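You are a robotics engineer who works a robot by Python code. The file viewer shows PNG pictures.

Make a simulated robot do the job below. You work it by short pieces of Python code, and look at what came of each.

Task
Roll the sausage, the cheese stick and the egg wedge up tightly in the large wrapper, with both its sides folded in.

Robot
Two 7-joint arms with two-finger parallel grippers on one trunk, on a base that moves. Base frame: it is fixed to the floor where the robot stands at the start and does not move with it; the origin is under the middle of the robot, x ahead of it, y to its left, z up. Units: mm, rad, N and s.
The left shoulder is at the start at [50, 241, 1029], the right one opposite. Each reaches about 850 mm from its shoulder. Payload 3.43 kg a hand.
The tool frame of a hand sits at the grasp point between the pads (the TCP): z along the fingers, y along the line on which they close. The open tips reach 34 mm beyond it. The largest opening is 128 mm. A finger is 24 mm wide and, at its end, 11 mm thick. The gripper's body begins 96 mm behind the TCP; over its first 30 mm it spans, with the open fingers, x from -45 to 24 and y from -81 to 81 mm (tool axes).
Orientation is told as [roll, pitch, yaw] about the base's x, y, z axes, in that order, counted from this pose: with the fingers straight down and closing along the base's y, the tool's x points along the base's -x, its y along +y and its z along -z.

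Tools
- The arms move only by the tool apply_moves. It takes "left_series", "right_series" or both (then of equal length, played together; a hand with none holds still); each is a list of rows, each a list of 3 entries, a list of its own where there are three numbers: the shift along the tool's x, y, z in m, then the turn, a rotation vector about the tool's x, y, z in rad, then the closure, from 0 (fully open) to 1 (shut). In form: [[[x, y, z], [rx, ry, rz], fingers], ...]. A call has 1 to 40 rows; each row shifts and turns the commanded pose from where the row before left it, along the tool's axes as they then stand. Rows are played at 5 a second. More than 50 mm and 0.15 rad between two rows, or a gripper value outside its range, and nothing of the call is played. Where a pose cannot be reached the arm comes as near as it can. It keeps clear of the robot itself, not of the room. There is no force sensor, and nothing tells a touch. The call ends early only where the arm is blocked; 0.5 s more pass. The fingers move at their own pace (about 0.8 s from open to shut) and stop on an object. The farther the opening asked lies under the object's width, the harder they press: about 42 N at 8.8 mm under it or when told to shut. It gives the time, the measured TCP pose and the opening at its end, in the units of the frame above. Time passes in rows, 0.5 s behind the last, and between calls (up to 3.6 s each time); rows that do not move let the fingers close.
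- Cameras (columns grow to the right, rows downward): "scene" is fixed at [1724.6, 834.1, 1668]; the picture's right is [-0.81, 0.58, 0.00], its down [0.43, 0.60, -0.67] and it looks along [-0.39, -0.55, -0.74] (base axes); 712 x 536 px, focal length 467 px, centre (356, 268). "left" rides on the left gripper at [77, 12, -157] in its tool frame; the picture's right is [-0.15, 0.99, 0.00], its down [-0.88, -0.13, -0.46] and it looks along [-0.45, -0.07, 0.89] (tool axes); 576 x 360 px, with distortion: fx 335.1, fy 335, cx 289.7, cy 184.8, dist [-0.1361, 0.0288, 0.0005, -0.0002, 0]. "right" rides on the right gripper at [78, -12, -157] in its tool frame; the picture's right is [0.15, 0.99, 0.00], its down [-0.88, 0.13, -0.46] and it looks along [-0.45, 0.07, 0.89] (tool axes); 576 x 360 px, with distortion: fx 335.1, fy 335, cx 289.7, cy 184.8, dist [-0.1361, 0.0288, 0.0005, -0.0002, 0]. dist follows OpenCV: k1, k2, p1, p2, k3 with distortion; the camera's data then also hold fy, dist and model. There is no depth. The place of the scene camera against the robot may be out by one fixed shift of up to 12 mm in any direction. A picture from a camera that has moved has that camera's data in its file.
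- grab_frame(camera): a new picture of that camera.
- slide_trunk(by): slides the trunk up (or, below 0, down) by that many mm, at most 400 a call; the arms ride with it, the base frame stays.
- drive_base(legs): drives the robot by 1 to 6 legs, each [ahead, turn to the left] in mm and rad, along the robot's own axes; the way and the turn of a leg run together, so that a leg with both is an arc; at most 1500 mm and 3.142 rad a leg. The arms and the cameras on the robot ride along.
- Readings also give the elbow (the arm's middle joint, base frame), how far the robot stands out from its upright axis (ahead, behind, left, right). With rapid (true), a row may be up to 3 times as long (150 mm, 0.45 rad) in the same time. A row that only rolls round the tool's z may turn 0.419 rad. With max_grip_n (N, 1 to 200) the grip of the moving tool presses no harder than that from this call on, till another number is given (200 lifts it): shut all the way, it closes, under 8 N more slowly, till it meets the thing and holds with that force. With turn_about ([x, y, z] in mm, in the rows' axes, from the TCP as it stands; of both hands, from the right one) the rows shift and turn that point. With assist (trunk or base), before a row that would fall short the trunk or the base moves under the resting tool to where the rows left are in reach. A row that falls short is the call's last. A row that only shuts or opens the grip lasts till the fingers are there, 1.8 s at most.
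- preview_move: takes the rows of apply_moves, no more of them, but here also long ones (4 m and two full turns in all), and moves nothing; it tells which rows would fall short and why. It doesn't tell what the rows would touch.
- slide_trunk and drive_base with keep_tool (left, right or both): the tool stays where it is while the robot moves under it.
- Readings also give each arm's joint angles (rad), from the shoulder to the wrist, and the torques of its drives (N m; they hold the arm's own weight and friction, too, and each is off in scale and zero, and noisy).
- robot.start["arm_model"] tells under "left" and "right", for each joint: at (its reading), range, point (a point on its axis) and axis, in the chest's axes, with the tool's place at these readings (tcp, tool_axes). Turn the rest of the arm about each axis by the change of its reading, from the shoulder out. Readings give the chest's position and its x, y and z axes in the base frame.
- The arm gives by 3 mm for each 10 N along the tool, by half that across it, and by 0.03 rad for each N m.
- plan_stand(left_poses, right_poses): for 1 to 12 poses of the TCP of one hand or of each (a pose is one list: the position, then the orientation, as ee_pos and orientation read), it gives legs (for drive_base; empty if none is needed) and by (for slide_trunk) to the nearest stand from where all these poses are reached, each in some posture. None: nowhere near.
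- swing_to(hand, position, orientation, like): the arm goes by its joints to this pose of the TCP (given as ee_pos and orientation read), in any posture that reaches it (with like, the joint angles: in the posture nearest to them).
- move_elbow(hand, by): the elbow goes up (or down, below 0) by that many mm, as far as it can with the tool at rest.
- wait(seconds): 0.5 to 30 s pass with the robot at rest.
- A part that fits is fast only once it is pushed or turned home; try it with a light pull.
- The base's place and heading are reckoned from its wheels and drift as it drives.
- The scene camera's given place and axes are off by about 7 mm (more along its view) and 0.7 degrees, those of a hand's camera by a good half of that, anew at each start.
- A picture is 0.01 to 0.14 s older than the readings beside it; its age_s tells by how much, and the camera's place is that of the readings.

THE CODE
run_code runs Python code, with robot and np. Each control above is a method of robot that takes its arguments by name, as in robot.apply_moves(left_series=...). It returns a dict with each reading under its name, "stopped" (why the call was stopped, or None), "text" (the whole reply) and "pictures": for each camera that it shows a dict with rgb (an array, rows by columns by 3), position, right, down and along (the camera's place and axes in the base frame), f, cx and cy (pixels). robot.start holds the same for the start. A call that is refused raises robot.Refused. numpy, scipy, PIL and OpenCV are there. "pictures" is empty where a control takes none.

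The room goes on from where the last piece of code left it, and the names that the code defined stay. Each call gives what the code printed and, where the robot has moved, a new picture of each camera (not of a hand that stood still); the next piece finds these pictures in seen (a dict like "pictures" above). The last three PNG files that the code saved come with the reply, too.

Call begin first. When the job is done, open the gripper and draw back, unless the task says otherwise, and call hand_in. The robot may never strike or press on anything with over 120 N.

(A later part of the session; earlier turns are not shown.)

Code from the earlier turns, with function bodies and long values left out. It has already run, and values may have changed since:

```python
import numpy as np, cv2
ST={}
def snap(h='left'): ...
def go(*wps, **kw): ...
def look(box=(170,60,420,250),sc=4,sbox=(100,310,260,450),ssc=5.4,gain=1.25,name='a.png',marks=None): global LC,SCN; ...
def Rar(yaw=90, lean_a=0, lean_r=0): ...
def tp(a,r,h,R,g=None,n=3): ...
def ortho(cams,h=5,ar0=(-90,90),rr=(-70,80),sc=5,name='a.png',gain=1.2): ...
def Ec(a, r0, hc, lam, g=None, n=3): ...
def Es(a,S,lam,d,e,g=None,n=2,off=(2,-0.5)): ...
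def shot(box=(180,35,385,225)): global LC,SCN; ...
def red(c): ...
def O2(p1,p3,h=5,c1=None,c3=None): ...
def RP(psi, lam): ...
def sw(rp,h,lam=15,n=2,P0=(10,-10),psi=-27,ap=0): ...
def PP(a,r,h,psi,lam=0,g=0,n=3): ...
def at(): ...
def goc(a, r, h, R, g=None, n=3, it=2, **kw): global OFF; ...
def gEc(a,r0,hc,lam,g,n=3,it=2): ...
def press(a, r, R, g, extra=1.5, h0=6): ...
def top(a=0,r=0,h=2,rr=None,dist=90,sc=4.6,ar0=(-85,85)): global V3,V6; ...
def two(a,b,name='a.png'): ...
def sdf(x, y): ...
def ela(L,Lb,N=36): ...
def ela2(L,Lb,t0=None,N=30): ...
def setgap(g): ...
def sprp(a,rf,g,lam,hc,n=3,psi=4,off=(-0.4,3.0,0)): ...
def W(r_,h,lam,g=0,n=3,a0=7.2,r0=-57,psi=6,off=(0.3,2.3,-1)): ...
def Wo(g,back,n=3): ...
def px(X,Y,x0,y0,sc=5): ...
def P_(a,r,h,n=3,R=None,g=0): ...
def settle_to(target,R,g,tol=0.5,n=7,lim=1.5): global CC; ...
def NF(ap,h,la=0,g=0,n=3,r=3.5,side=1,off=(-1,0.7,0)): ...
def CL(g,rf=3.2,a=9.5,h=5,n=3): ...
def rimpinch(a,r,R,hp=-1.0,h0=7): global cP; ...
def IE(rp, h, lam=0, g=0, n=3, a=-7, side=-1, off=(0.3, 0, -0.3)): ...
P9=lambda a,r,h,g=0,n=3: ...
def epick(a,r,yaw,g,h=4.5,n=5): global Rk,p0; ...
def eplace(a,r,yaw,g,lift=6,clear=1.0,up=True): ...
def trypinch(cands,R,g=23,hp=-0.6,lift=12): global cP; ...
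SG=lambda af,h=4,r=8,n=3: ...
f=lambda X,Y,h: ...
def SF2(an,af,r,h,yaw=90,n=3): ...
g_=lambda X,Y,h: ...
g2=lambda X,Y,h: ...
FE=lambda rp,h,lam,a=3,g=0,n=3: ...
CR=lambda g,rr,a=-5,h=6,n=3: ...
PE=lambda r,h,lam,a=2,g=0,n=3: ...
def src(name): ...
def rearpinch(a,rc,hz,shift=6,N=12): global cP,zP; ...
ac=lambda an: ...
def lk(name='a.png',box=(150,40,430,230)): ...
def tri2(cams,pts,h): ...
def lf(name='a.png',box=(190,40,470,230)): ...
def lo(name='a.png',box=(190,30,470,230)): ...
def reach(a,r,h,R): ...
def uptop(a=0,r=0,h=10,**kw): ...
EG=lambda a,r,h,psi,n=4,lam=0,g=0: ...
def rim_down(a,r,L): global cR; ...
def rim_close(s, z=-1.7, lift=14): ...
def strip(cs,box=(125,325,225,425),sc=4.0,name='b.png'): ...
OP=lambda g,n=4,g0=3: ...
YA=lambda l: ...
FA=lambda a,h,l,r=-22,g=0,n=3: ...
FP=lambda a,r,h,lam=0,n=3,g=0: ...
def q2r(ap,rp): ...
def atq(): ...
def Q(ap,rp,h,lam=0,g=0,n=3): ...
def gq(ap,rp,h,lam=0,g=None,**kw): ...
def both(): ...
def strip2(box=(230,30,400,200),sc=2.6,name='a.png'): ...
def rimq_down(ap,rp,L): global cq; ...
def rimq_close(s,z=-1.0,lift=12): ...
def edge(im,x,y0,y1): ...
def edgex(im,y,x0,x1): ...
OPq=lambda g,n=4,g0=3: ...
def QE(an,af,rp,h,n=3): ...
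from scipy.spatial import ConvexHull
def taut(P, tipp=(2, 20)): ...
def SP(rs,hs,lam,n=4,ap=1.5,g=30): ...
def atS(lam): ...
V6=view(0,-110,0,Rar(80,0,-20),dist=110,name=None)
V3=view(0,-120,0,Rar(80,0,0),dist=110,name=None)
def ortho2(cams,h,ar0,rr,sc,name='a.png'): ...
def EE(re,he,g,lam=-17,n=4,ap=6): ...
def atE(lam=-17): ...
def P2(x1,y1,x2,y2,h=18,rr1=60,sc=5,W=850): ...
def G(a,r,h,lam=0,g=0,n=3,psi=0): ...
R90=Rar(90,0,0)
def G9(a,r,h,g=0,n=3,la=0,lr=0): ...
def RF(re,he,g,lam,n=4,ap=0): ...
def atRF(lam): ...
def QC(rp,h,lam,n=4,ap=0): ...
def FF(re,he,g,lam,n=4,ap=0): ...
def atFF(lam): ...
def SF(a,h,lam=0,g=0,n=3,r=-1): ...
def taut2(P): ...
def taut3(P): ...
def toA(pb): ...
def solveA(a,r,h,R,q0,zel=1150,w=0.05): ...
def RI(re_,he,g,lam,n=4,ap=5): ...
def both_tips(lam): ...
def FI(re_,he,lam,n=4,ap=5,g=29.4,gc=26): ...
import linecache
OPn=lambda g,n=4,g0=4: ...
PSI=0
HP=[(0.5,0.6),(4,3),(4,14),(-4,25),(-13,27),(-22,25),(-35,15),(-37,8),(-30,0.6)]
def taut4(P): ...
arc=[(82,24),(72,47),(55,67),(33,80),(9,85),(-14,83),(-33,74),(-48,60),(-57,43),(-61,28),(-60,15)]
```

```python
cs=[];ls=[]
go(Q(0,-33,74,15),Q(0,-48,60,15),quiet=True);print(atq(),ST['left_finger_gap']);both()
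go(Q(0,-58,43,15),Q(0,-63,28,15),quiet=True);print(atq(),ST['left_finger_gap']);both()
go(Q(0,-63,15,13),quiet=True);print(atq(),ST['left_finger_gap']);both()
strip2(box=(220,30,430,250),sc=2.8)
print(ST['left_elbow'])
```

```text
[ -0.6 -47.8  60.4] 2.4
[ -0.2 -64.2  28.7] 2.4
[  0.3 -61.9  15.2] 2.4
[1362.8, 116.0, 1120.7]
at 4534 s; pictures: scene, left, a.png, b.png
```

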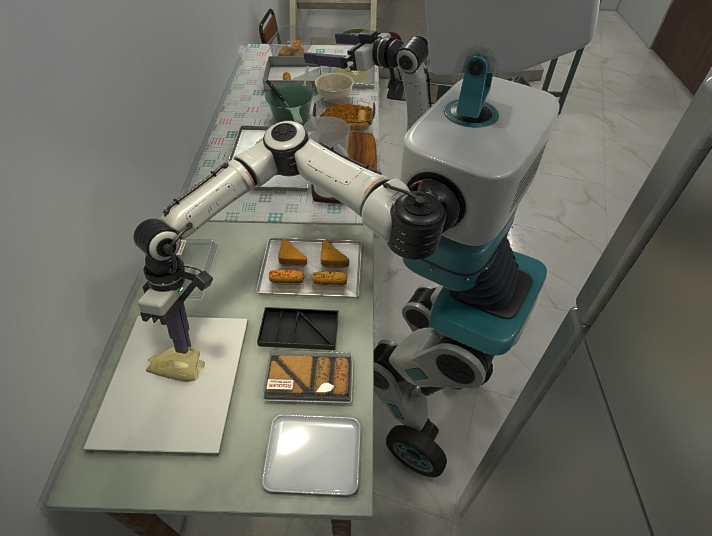

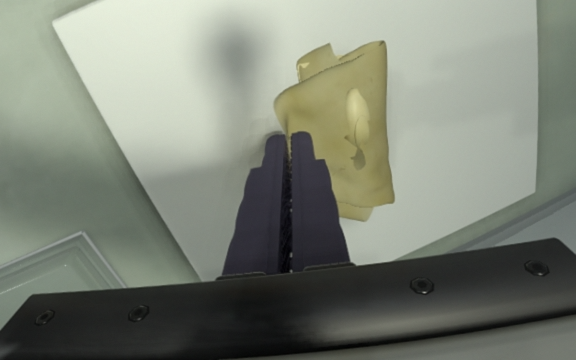

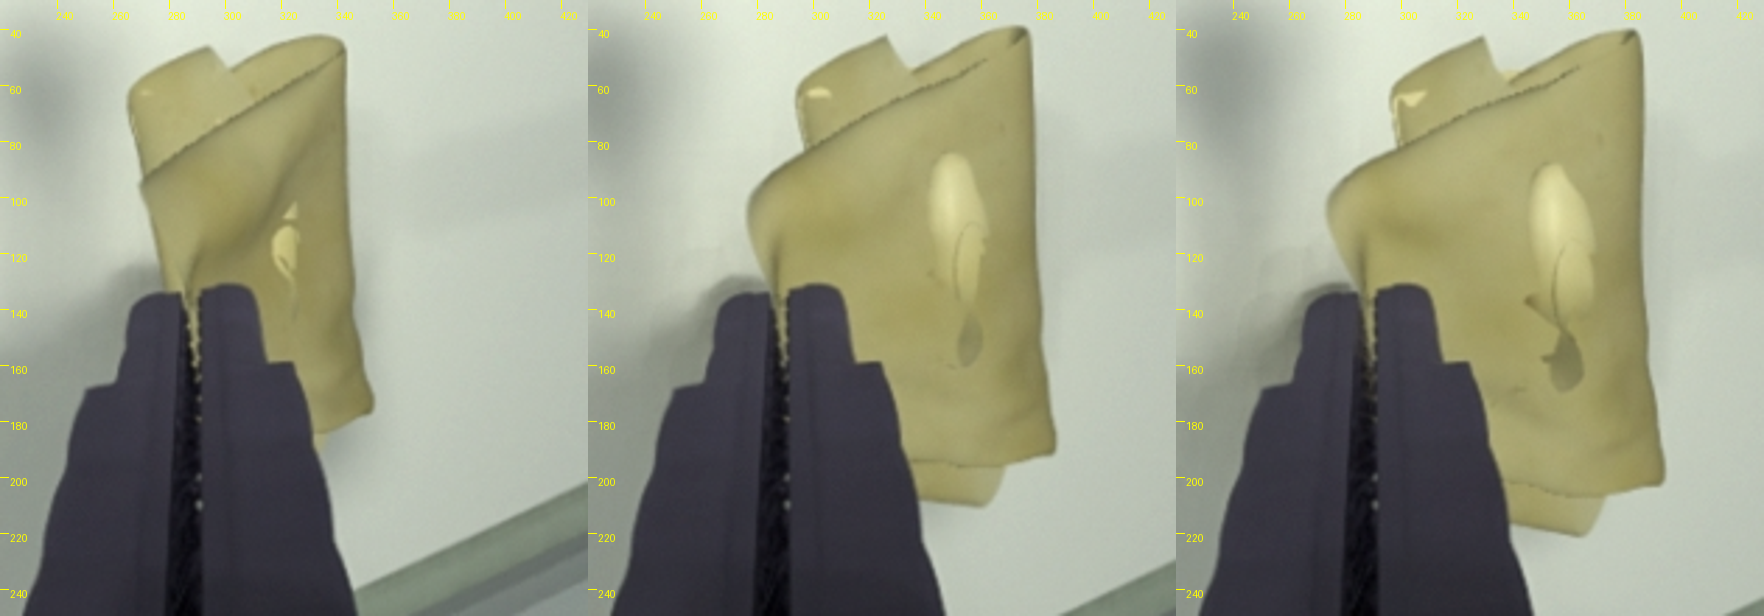

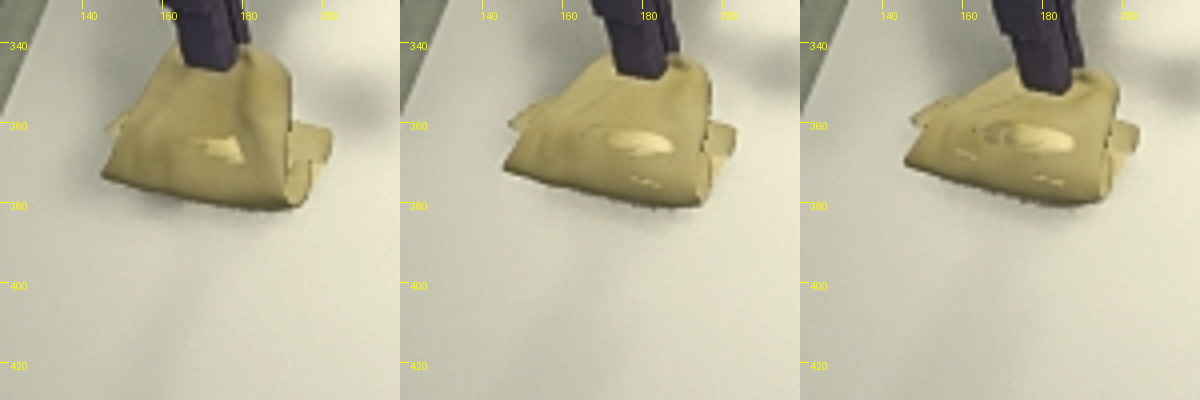

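```python
cs=[];ls=[]
go(Q(0,-61,7,11,0,3),quiet=True,max_grip_n=15);print(atq(),atRF(11));both()
rf=atRF(11)
go(RF(rf[1],rf[2]-1,8,11,3,ap=0),RF(rf[1],rf[2]-1,16,11,3,ap=0),RF(rf[1],rf[2]-1,22,11,3,ap=0),quiet=True,max_grip_n=200);print(atq(),atRF(11));both()
go(RF(rf[1]-2,16,22,11,3,ap=0),RF(rf[1]-5,28,22,11,3,ap=0),RF(rf[1]-6,50,22,11,3,ap=0),quiet=True);both()
strip(ls,box=(220,20,450,250),sc=2.6,name='b.png')
uptop(2,-20,h=12,rr=(-90,40),ar0=(-75,75),sc=5)
```

```text
[ -0.8 -60.4   6.6] [ -0.8 -48.4   8.9   2.4]
[ -0.9 -69.3   4.8] [ -0.9 -47.5   9.   22.5]
at 4545 s; pictures: scene, left, b.png, a.png
```

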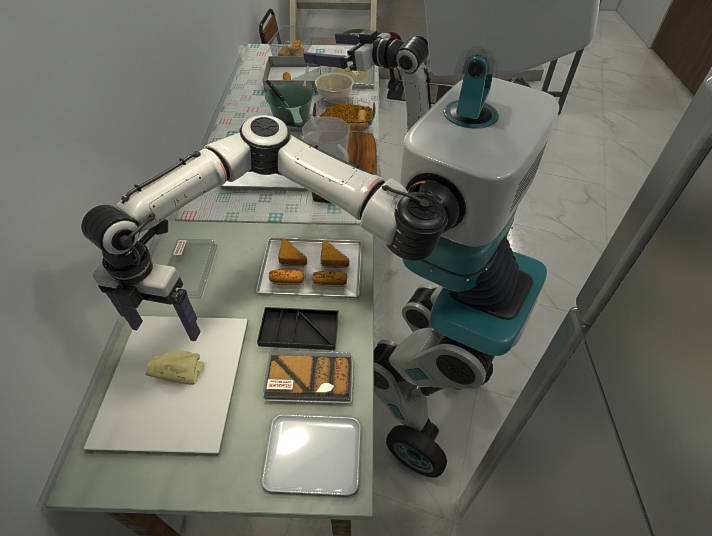

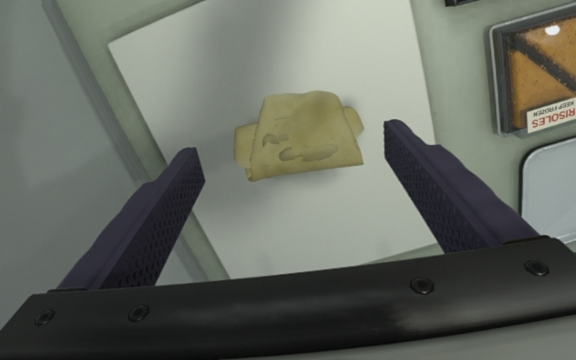

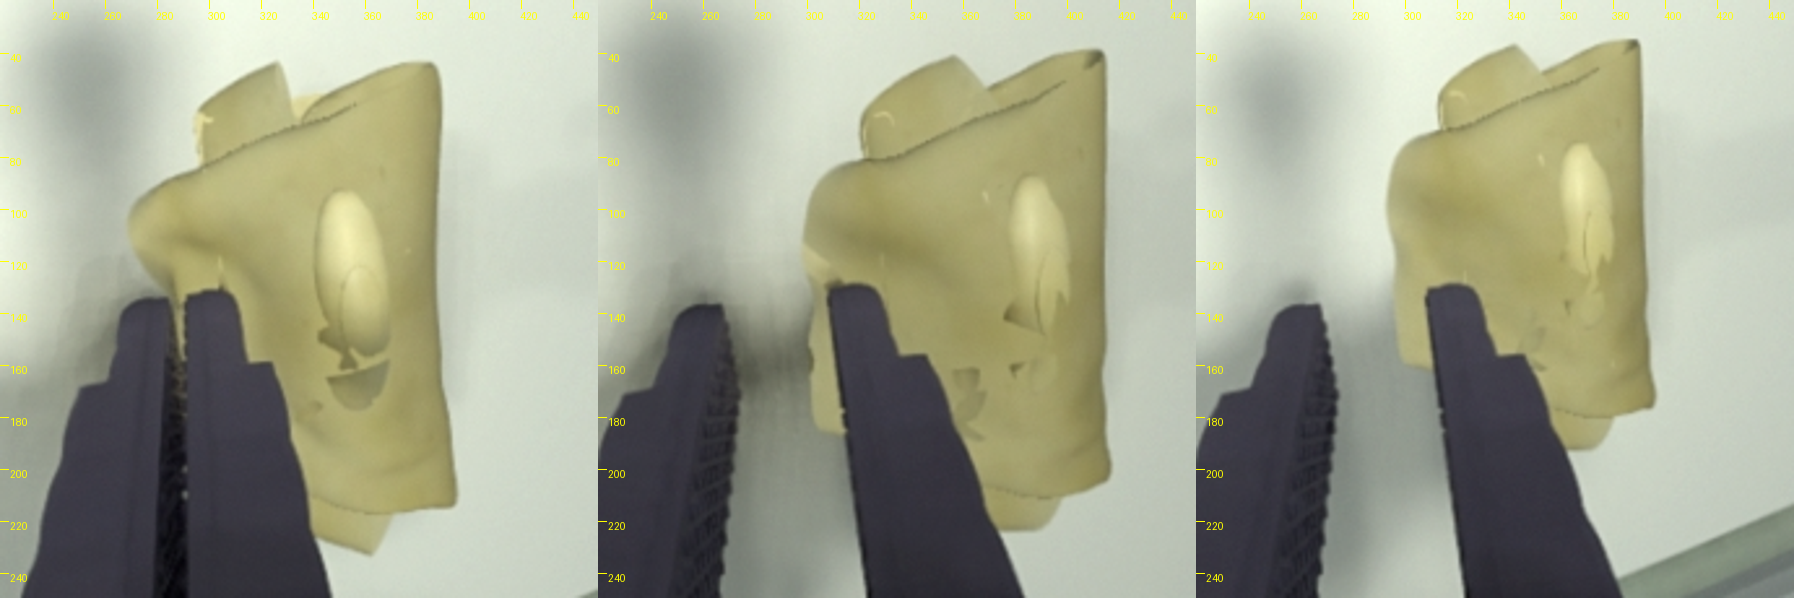

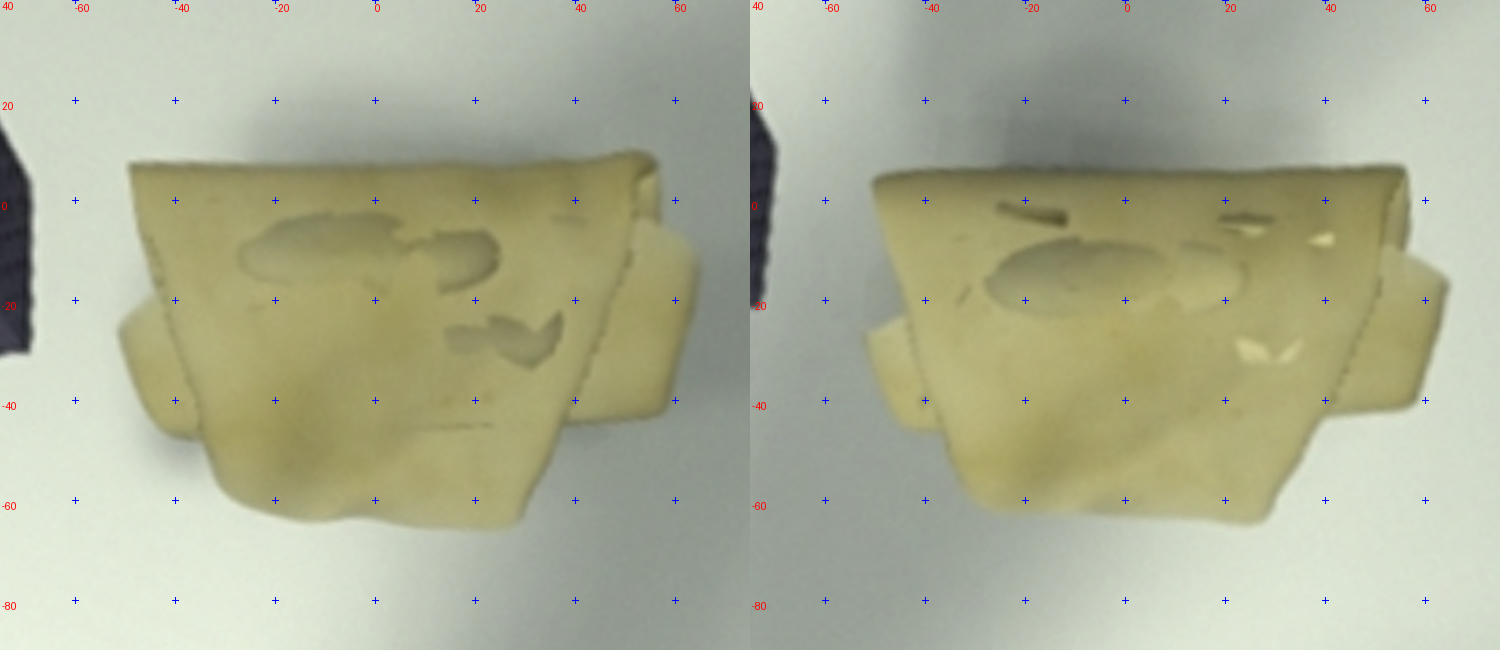

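```python
O=np.array([4.,-18.]);PSI=0
lam=-22
x=q2r(0,0)
go(tp(x[0],x[1],95,Rar(90,0,0),62,3),quiet=True)
go(tp(x[0],x[1],70,RP(PSI,lam),62,7),quiet=True,astep=0.14,max_grip_n=200);setgap(62)
l=np.radians(lam);gq(0,31-31*np.cos(l),16-31*np.sin(l),lam,62,n=4,it=2);both_tips(lam)
cs=[];ls=[]
go(RI(29,6.5,62,lam,3,ap=0),quiet=True);both_tips(lam);both()
go(RI(23,5.5,52,-20,4,ap=0),quiet=True,max_grip_n=10);both_tips(-20);both()
go(RI(19.5,4.5,45,-14,4,ap=0),quiet=True,max_grip_n=10);both_tips(-14);both()
strip(ls,box=(180,20,400,260),sc=2.6,name='a.png');strip(cs,box=(125,320,225,420),name='b.png',sc=5)
```

```text
gap set 62.0
at [  4.8 -15.3  28.8] off [5.6 2.9 3.3] gap 62.0
 q [ 0.8  2.7 28.8]
a 0.8 front [-26.   40.4] rear [31.4 17.2] gap 62.0 elbow z 1148.8
a -1.0 front [-29.1  28. ] rear [28.3  4.8] gap 62.0 elbow z 1147.4
a 0.2 front [-26.  23.] rear [24.   4.8] gap 53.3 elbow z 1147.5
a -0.4 front [-24.9  14.5] rear [17.9  3.9] gap 44.2 elbow z 1146.5
at 4555 s; pictures: scene, left, a.png, b.png
```

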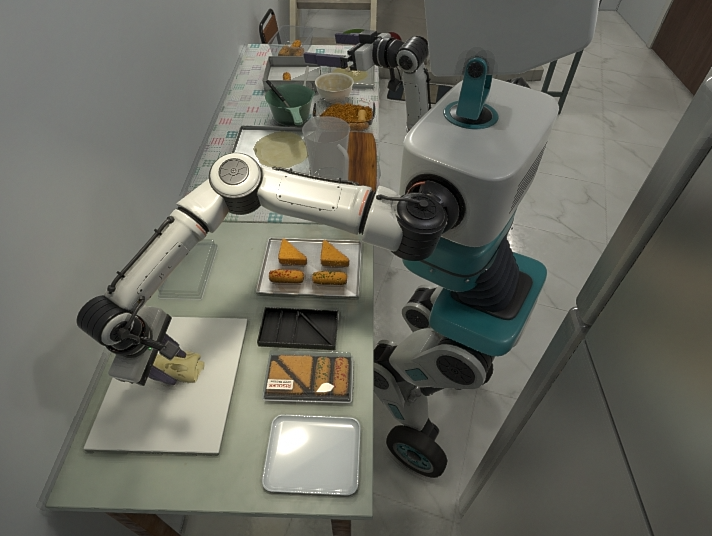

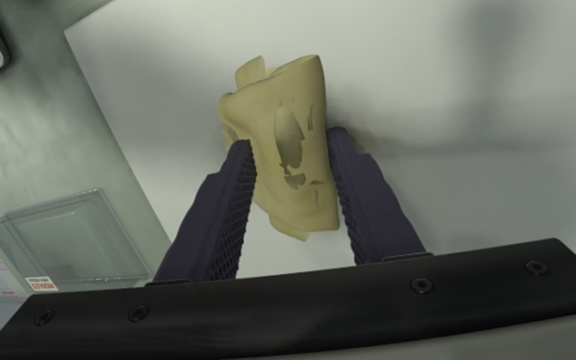

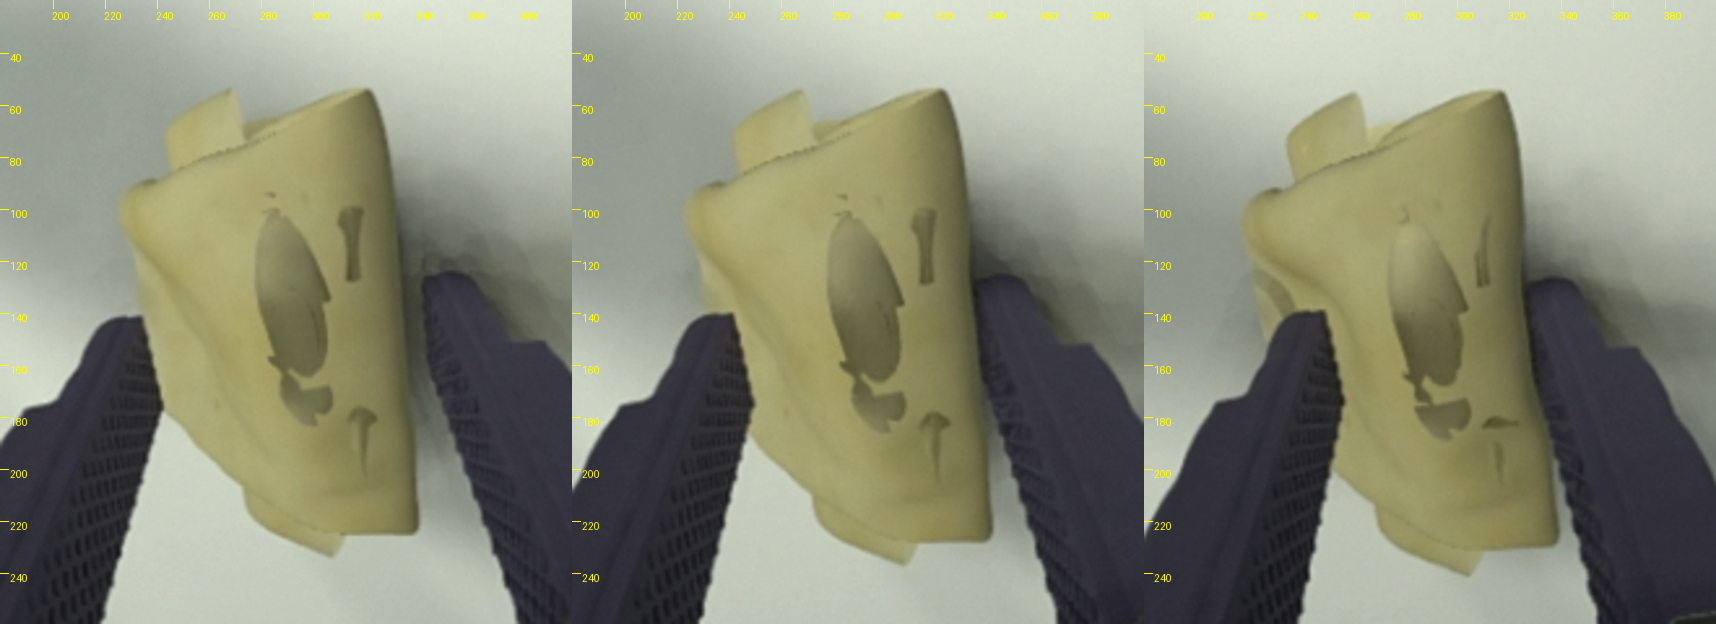

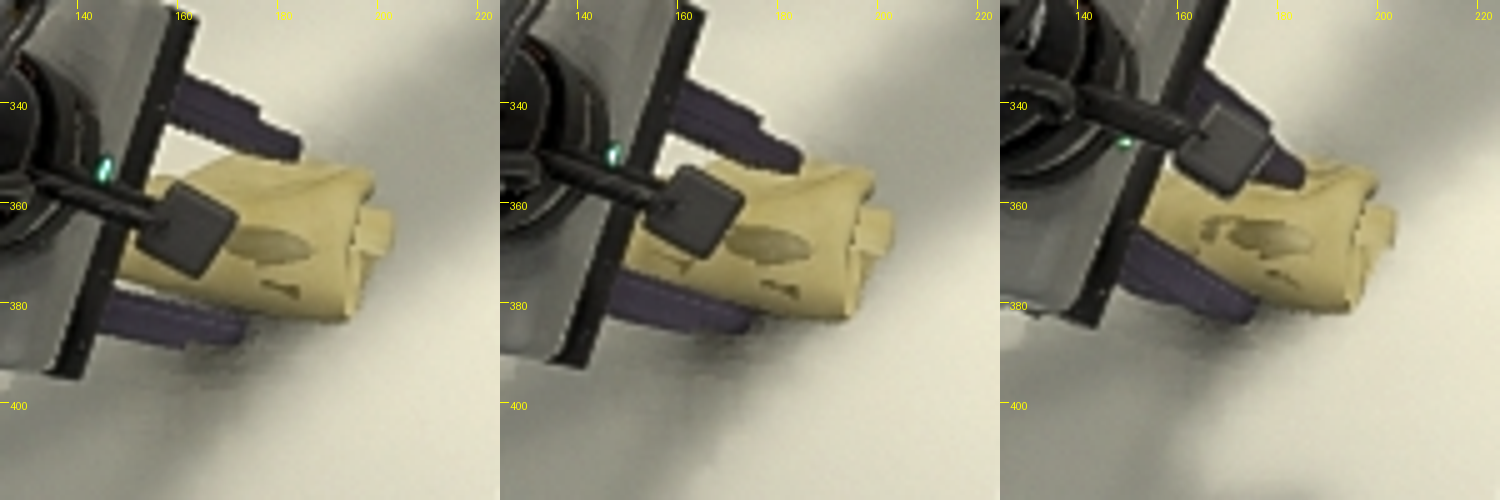

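```python
cs=[];ls=[]
go(RI(16.5,3.8,41,-6,4,ap=0),quiet=True,max_grip_n=10);both_tips(-6);both()
go(RI(15,3.3,35,-2,5,ap=0),quiet=True,max_grip_n=10);both_tips(-2);both()
strip(ls,box=(190,30,390,260),sc=3.6,name='a.png');strip(cs,box=(130,320,220,410),name='b.png',sc=7)
```

```text
a -1.8 front [-25.2   6.9] rear [14.4  2.7] gap 39.8 elbow z 1144.0
a -1.9 front [-19.6   3.2] rear [15.2  2. ] gap 34.9 elbow z 1136.4
at 4558 s; pictures: scene, left, a.png, b.png
```

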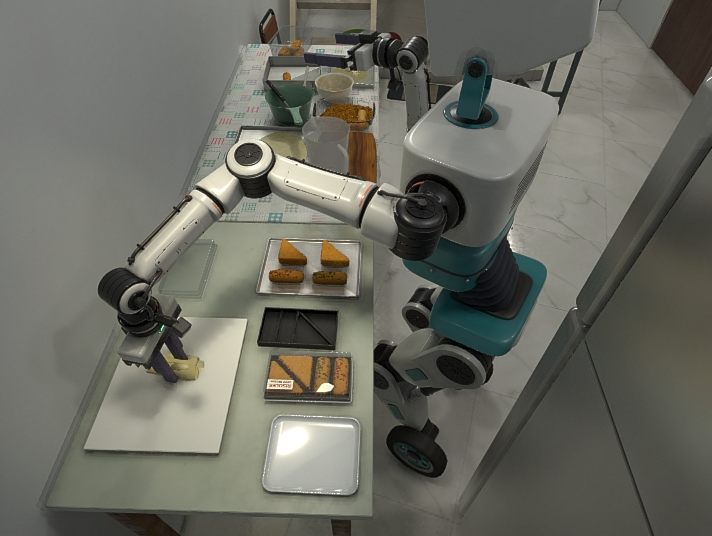

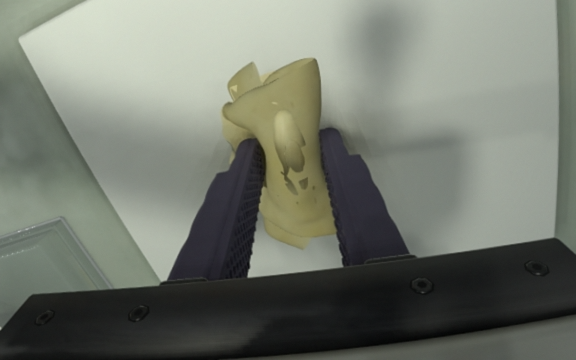

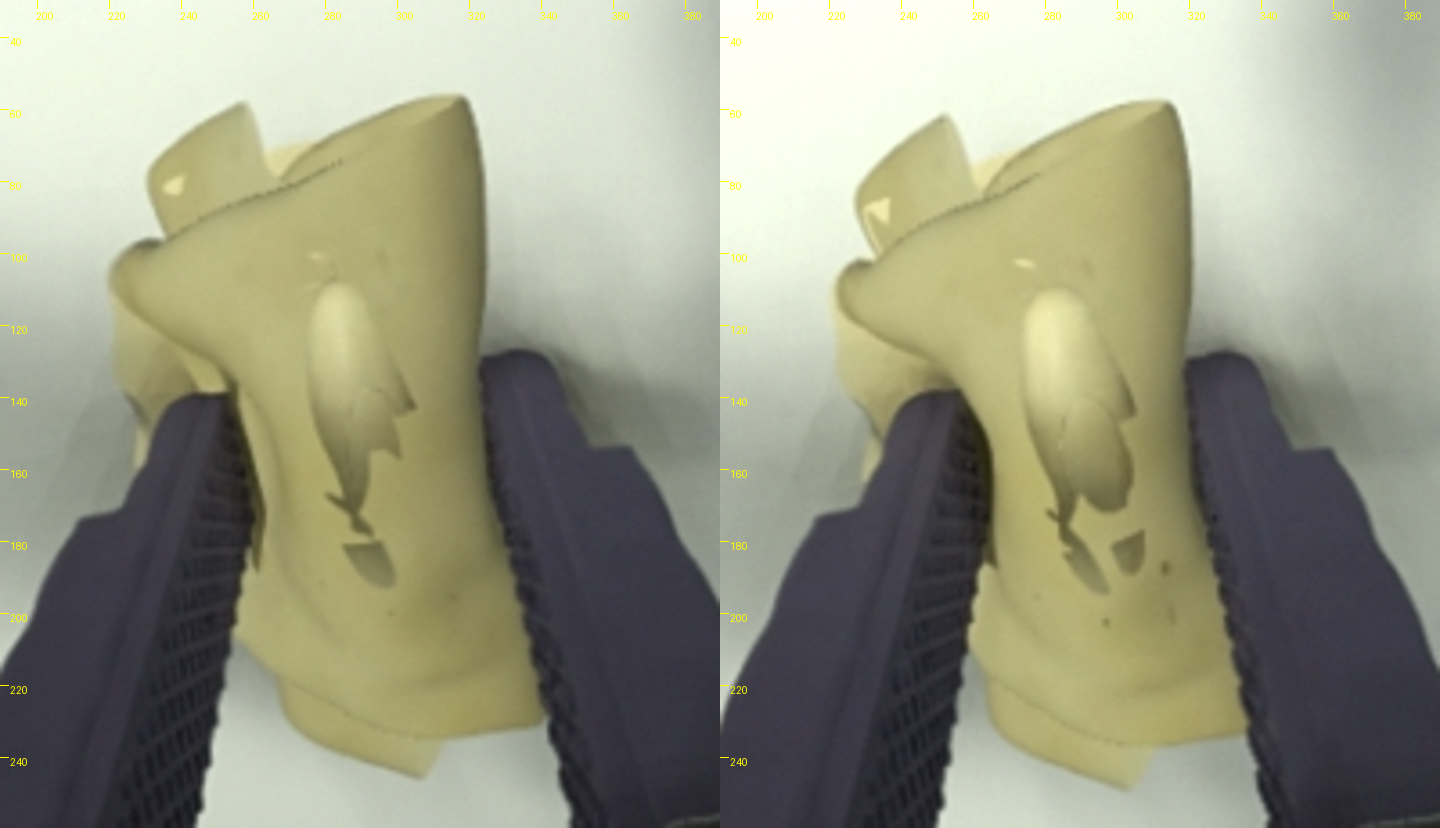

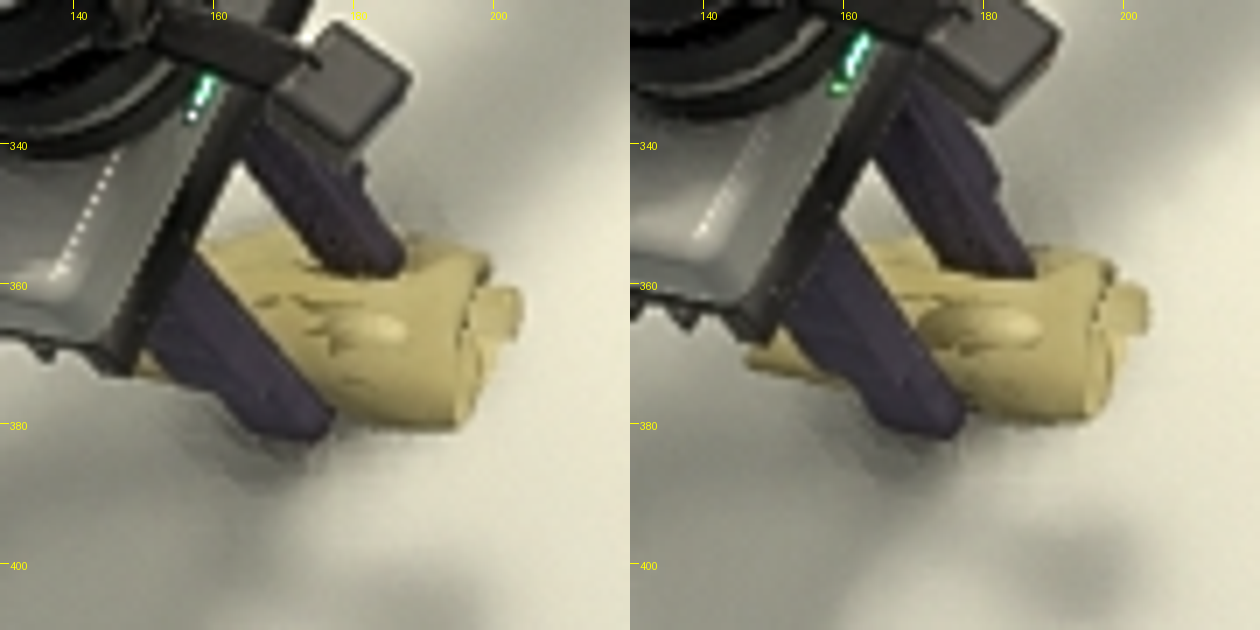

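```python
cs=[];ls=[]
cc=(15-17.5,3.3+0.6)
go(Q(0,cc[0],cc[1],-2,22,1),Q(0,cc[0],cc[1],-2,22,9),quiet=True,max_grip_n=2.5);both_tips(-2);both()
go(Q(0,cc[0],cc[1]+6,-2,22,3),quiet=True,max_grip_n=2.5);both_tips(-2);both()
strip(ls,box=(190,30,390,260),sc=3.6,name='a.png');strip(cs,box=(130,320,220,410),name='b.png',sc=7)
```

```text
a -1.5 front [-16.6   3.6] rear [12.6  2.6] gap 29.3 elbow z 1135.8
a -1.2 front [-18.2   8.8] rear [10.2  7.8] gap 28.5 elbow z 1140.0
at 4563 s; pictures: scene, left, a.png, b.png
```

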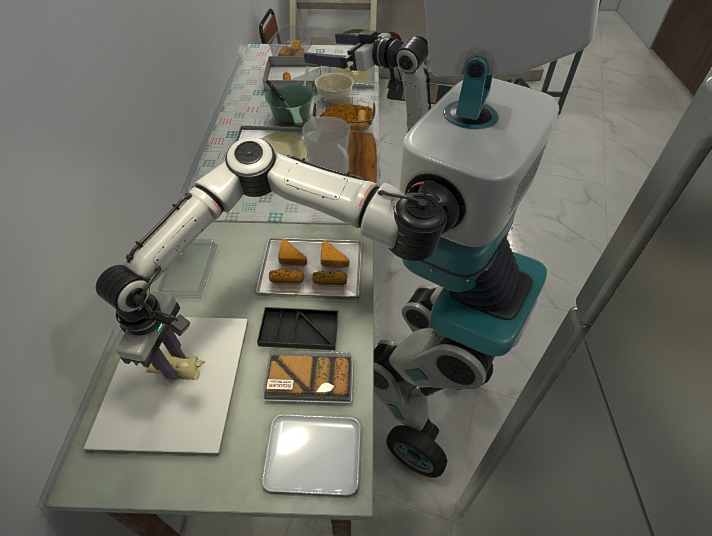

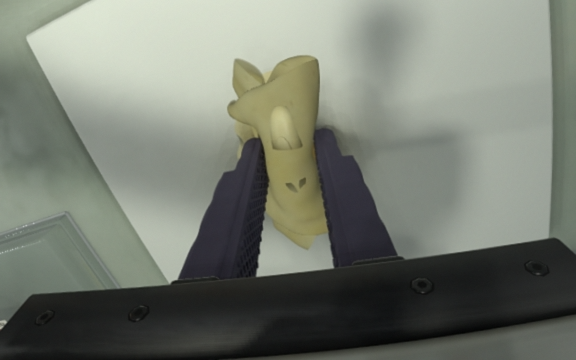

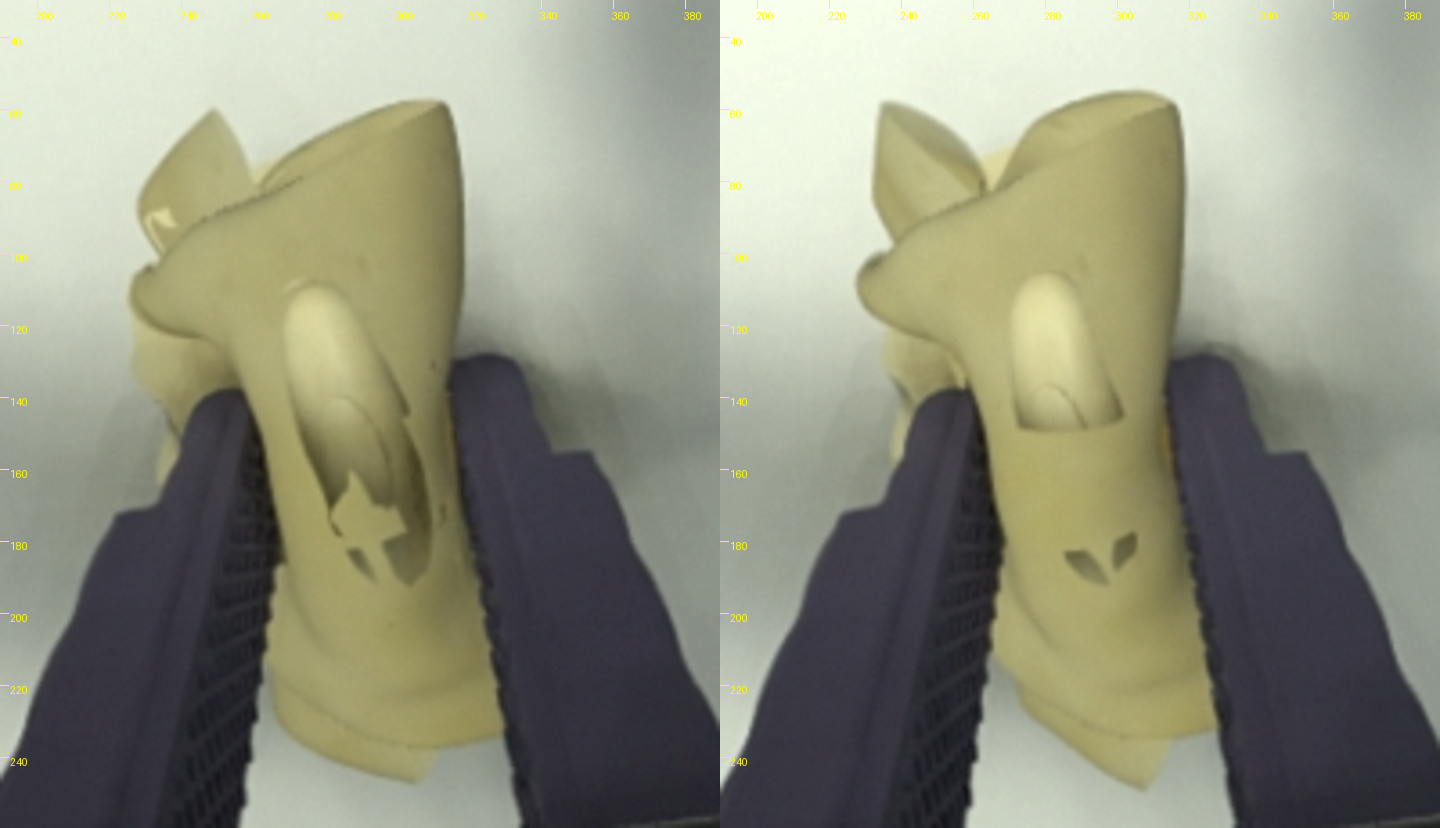

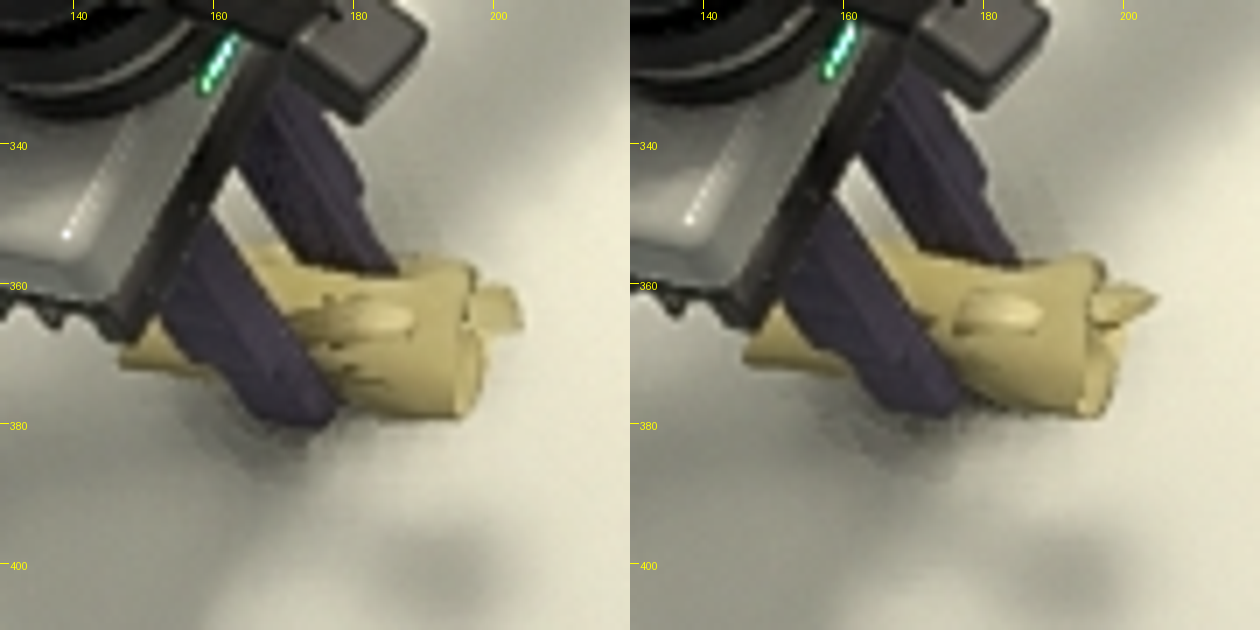

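```python
cs=[];ls=[]
g0=ST['left_finger_gap']
F=lambda r_,h_,lam,n: FI(r_,h_,lam,n,ap=0,g=28.5,gc=22)
go(F(-16.5,29,8,4),F(-16.5,29,30,4),quiet=True,max_grip_n=2.5);both_tips(30);ls.append(snap())
if ST['left_finger_gap']>g0-1.5:
    go(F(-30,15,30,3),F(-38,9,27,2),quiet=True,max_grip_n=2.5);both_tips(27);both()
else: print('width dropped, stop');both()
strip(ls,box=(190,30,390,260),sc=3.6,name='a.png');strip(cs,box=(130,315,220,405),name='b.png',sc=8)
```

```text
a -1.0 front [-17.6  27.1] rear [ 7.4 41.5] gap 28.8 elbow z 1087.4
a -0.5 front [-39.    8.6] rear [-13.4  21.6] gap 28.8 elbow z 1088.6
at 4570 s; pictures: scene, left, a.png, b.png
```

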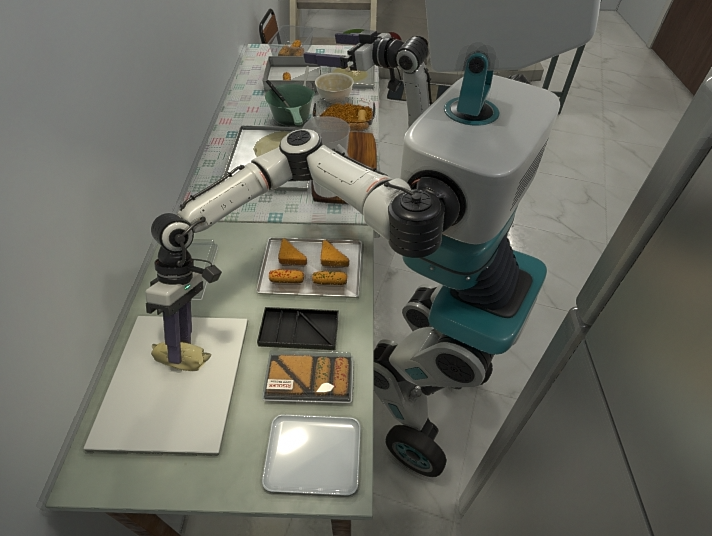

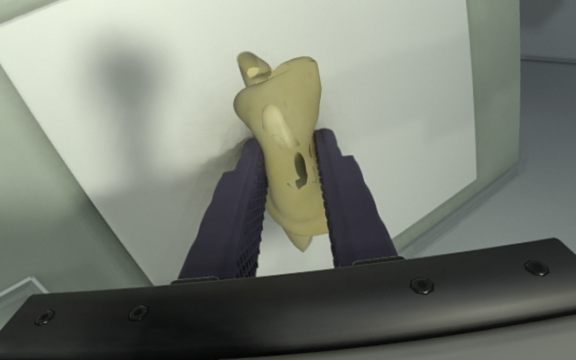

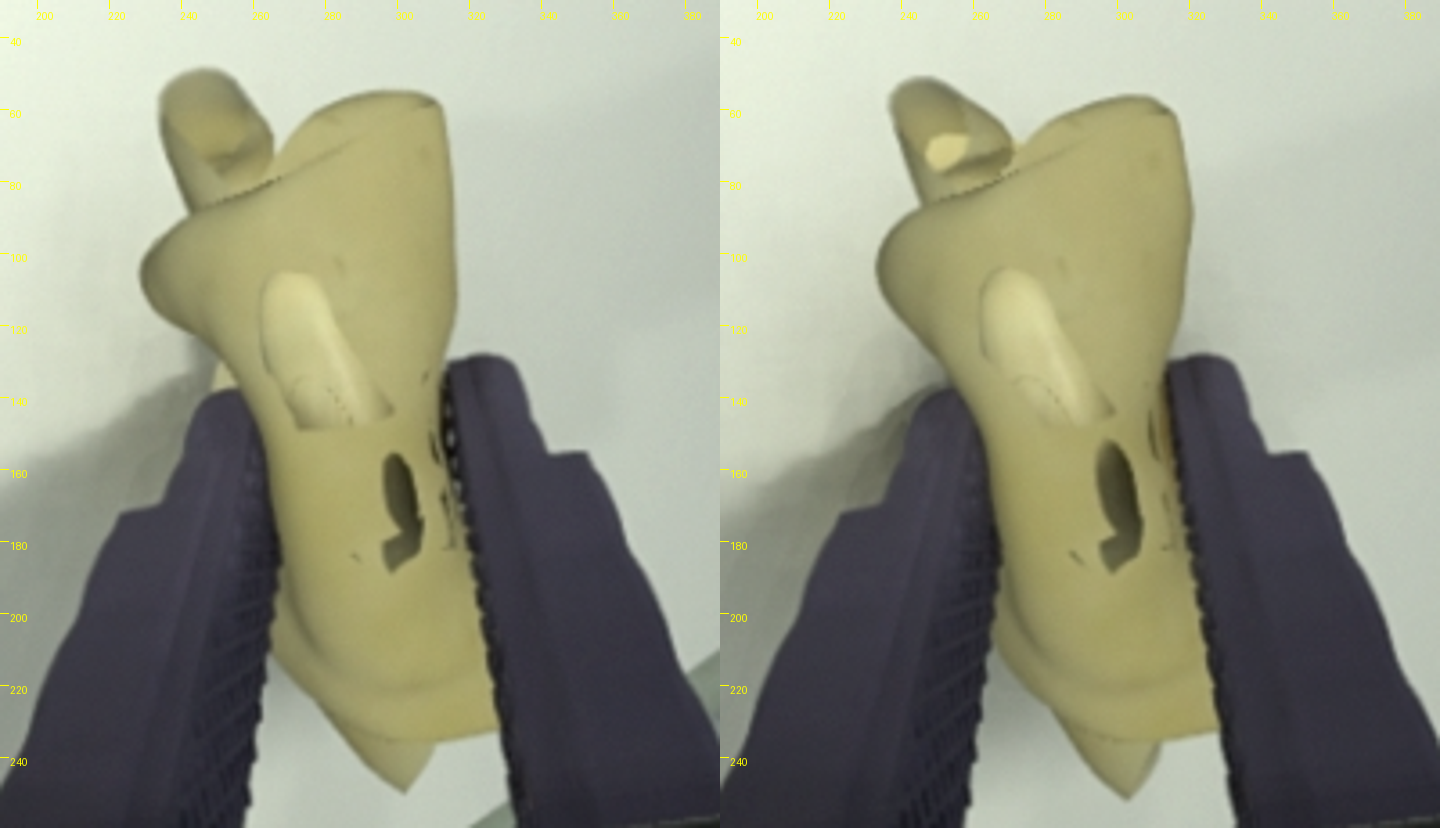

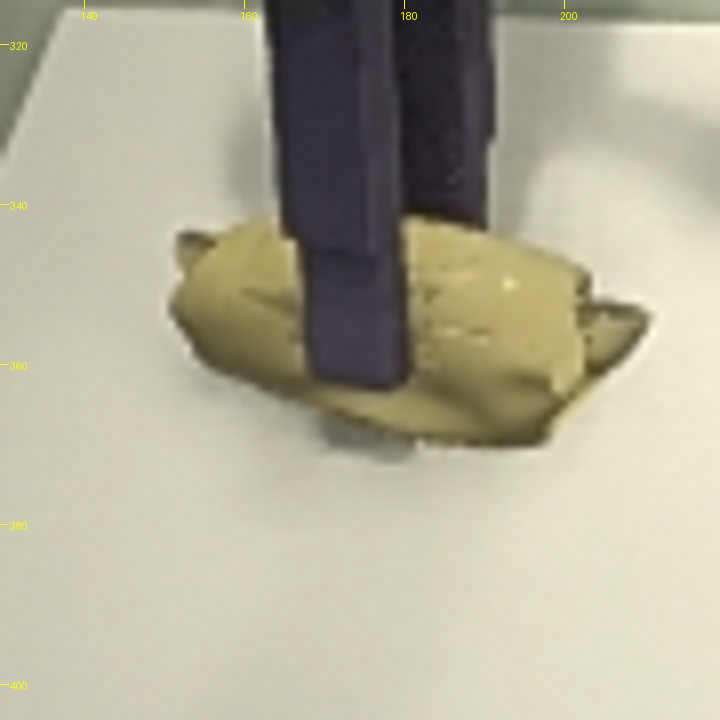

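```python
cs=[];ls=[]
go(F(-41,6.5,16,3),quiet=True,max_grip_n=2.5);both_tips(16);both()
go(F(-44,4.5,4,3),quiet=True,max_grip_n=2.5);both_tips(4);both()
strip(ls,box=(190,30,390,260),sc=3.6,name='a.png');strip(cs,box=(135,310,225,400),name='b.png',sc=8)
```

```text
a 1.2 front [-41.6   6.9] rear [-14.   14.9] gap 28.8 elbow z 1108.8
a -1.5 front [-44.1   4.7] rear [-15.1   6.7] gap 29.0 elbow z 1130.8
at 4572 s; pictures: scene, left, a.png, b.png
```

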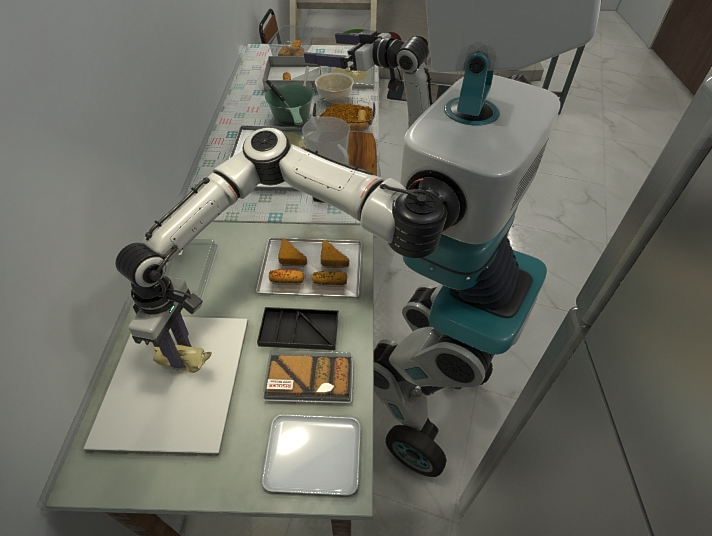

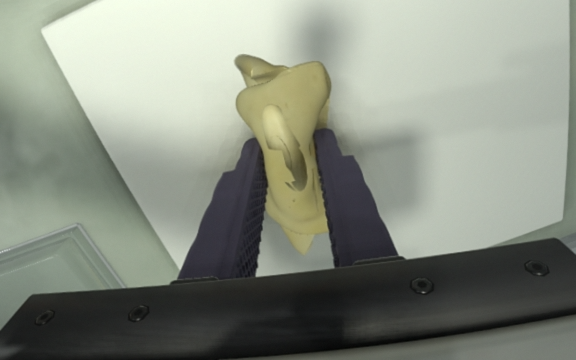

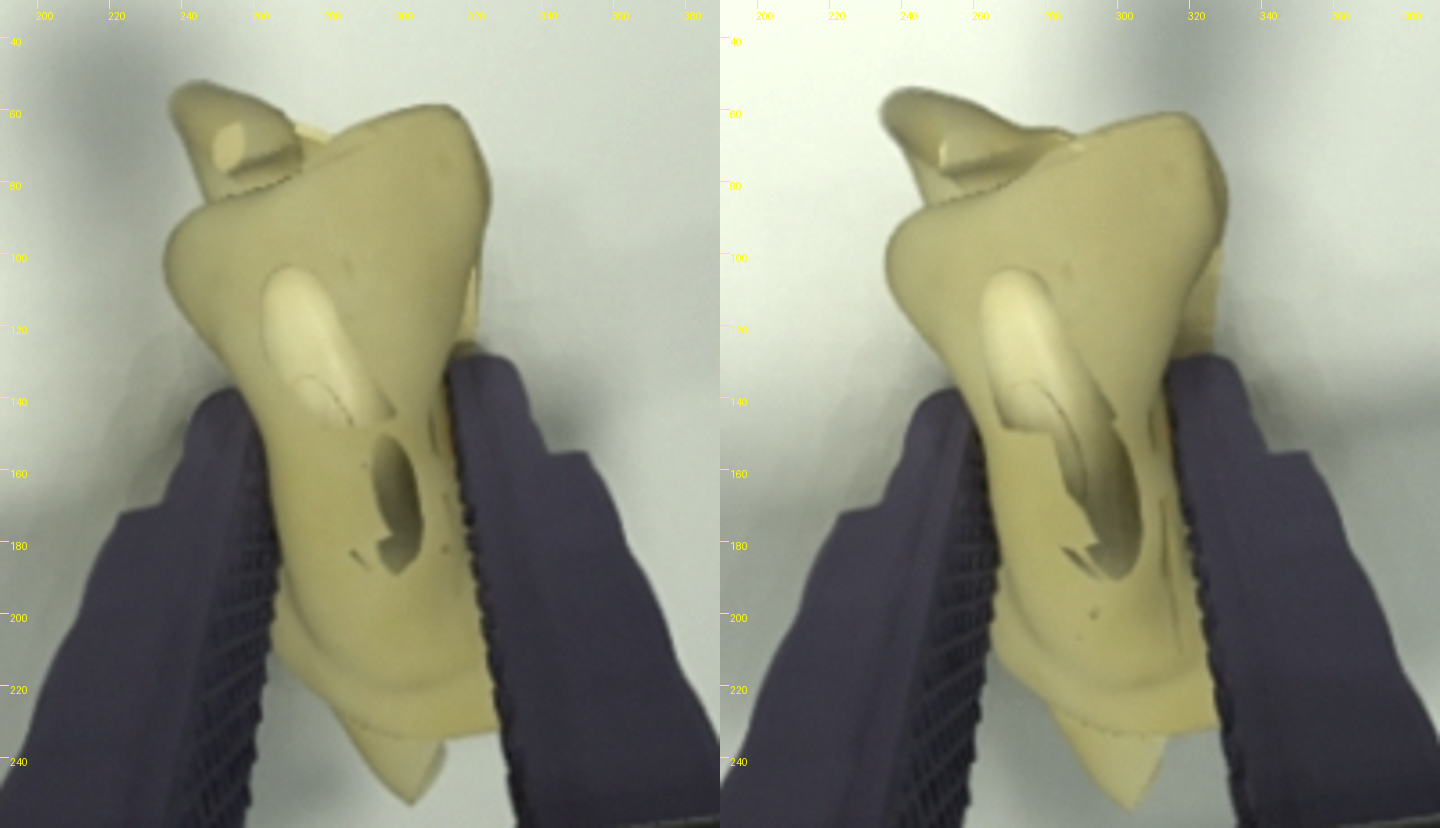

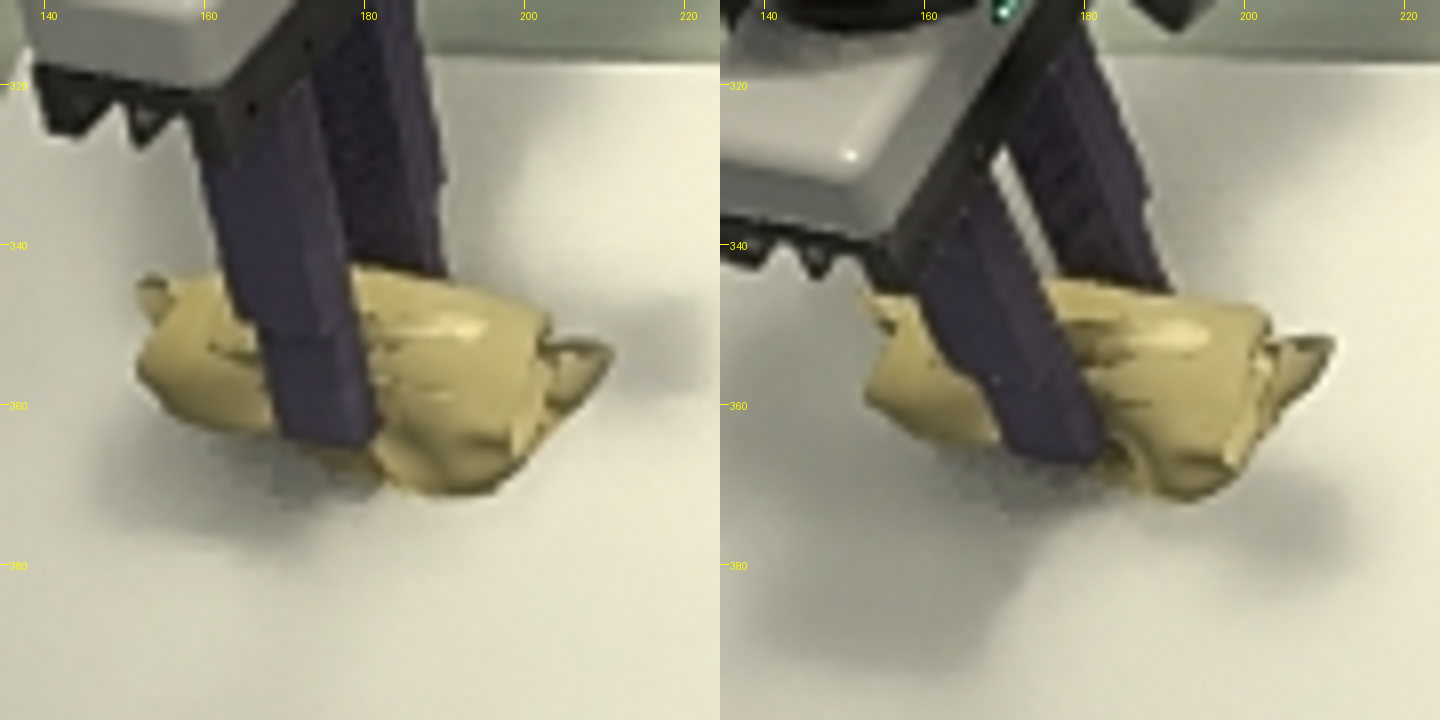

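```python
cs=[];ls=[]
E_=lambda r_,h_,g,n: FI(r_,h_,4,n,ap=0,g=g,gc=g)
go(E_(-44,4.5,34,1),E_(-44,4.5,34,3),quiet=True,max_grip_n=200);both_tips(4);both()
go(E_(-44,4.5,42,4),E_(-44,4.5,54,4),quiet=True);both_tips(4);both()
go(E_(-48,4.5,62,4),E_(-56,5,74,4),quiet=True);both_tips(4);both()
strip(ls,box=(190,30,390,260),sc=2.9,name='a.png');strip(cs,box=(135,310,225,400),name='b.png',sc=6)
```

```text
a -1.7 front [-45.1   4.3] rear [-11.3   6.7] gap 33.8 elbow z 1131.6
a -2.0 front [-45.5   2.9] rear [8.1 6.7] gap 53.7 elbow z 1128.6
a -0.4 front [-57.5   5.2] rear [16.1 10.4] gap 73.8 elbow z 1131.2
at 4577 s; pictures: scene, left, a.png, b.png
```

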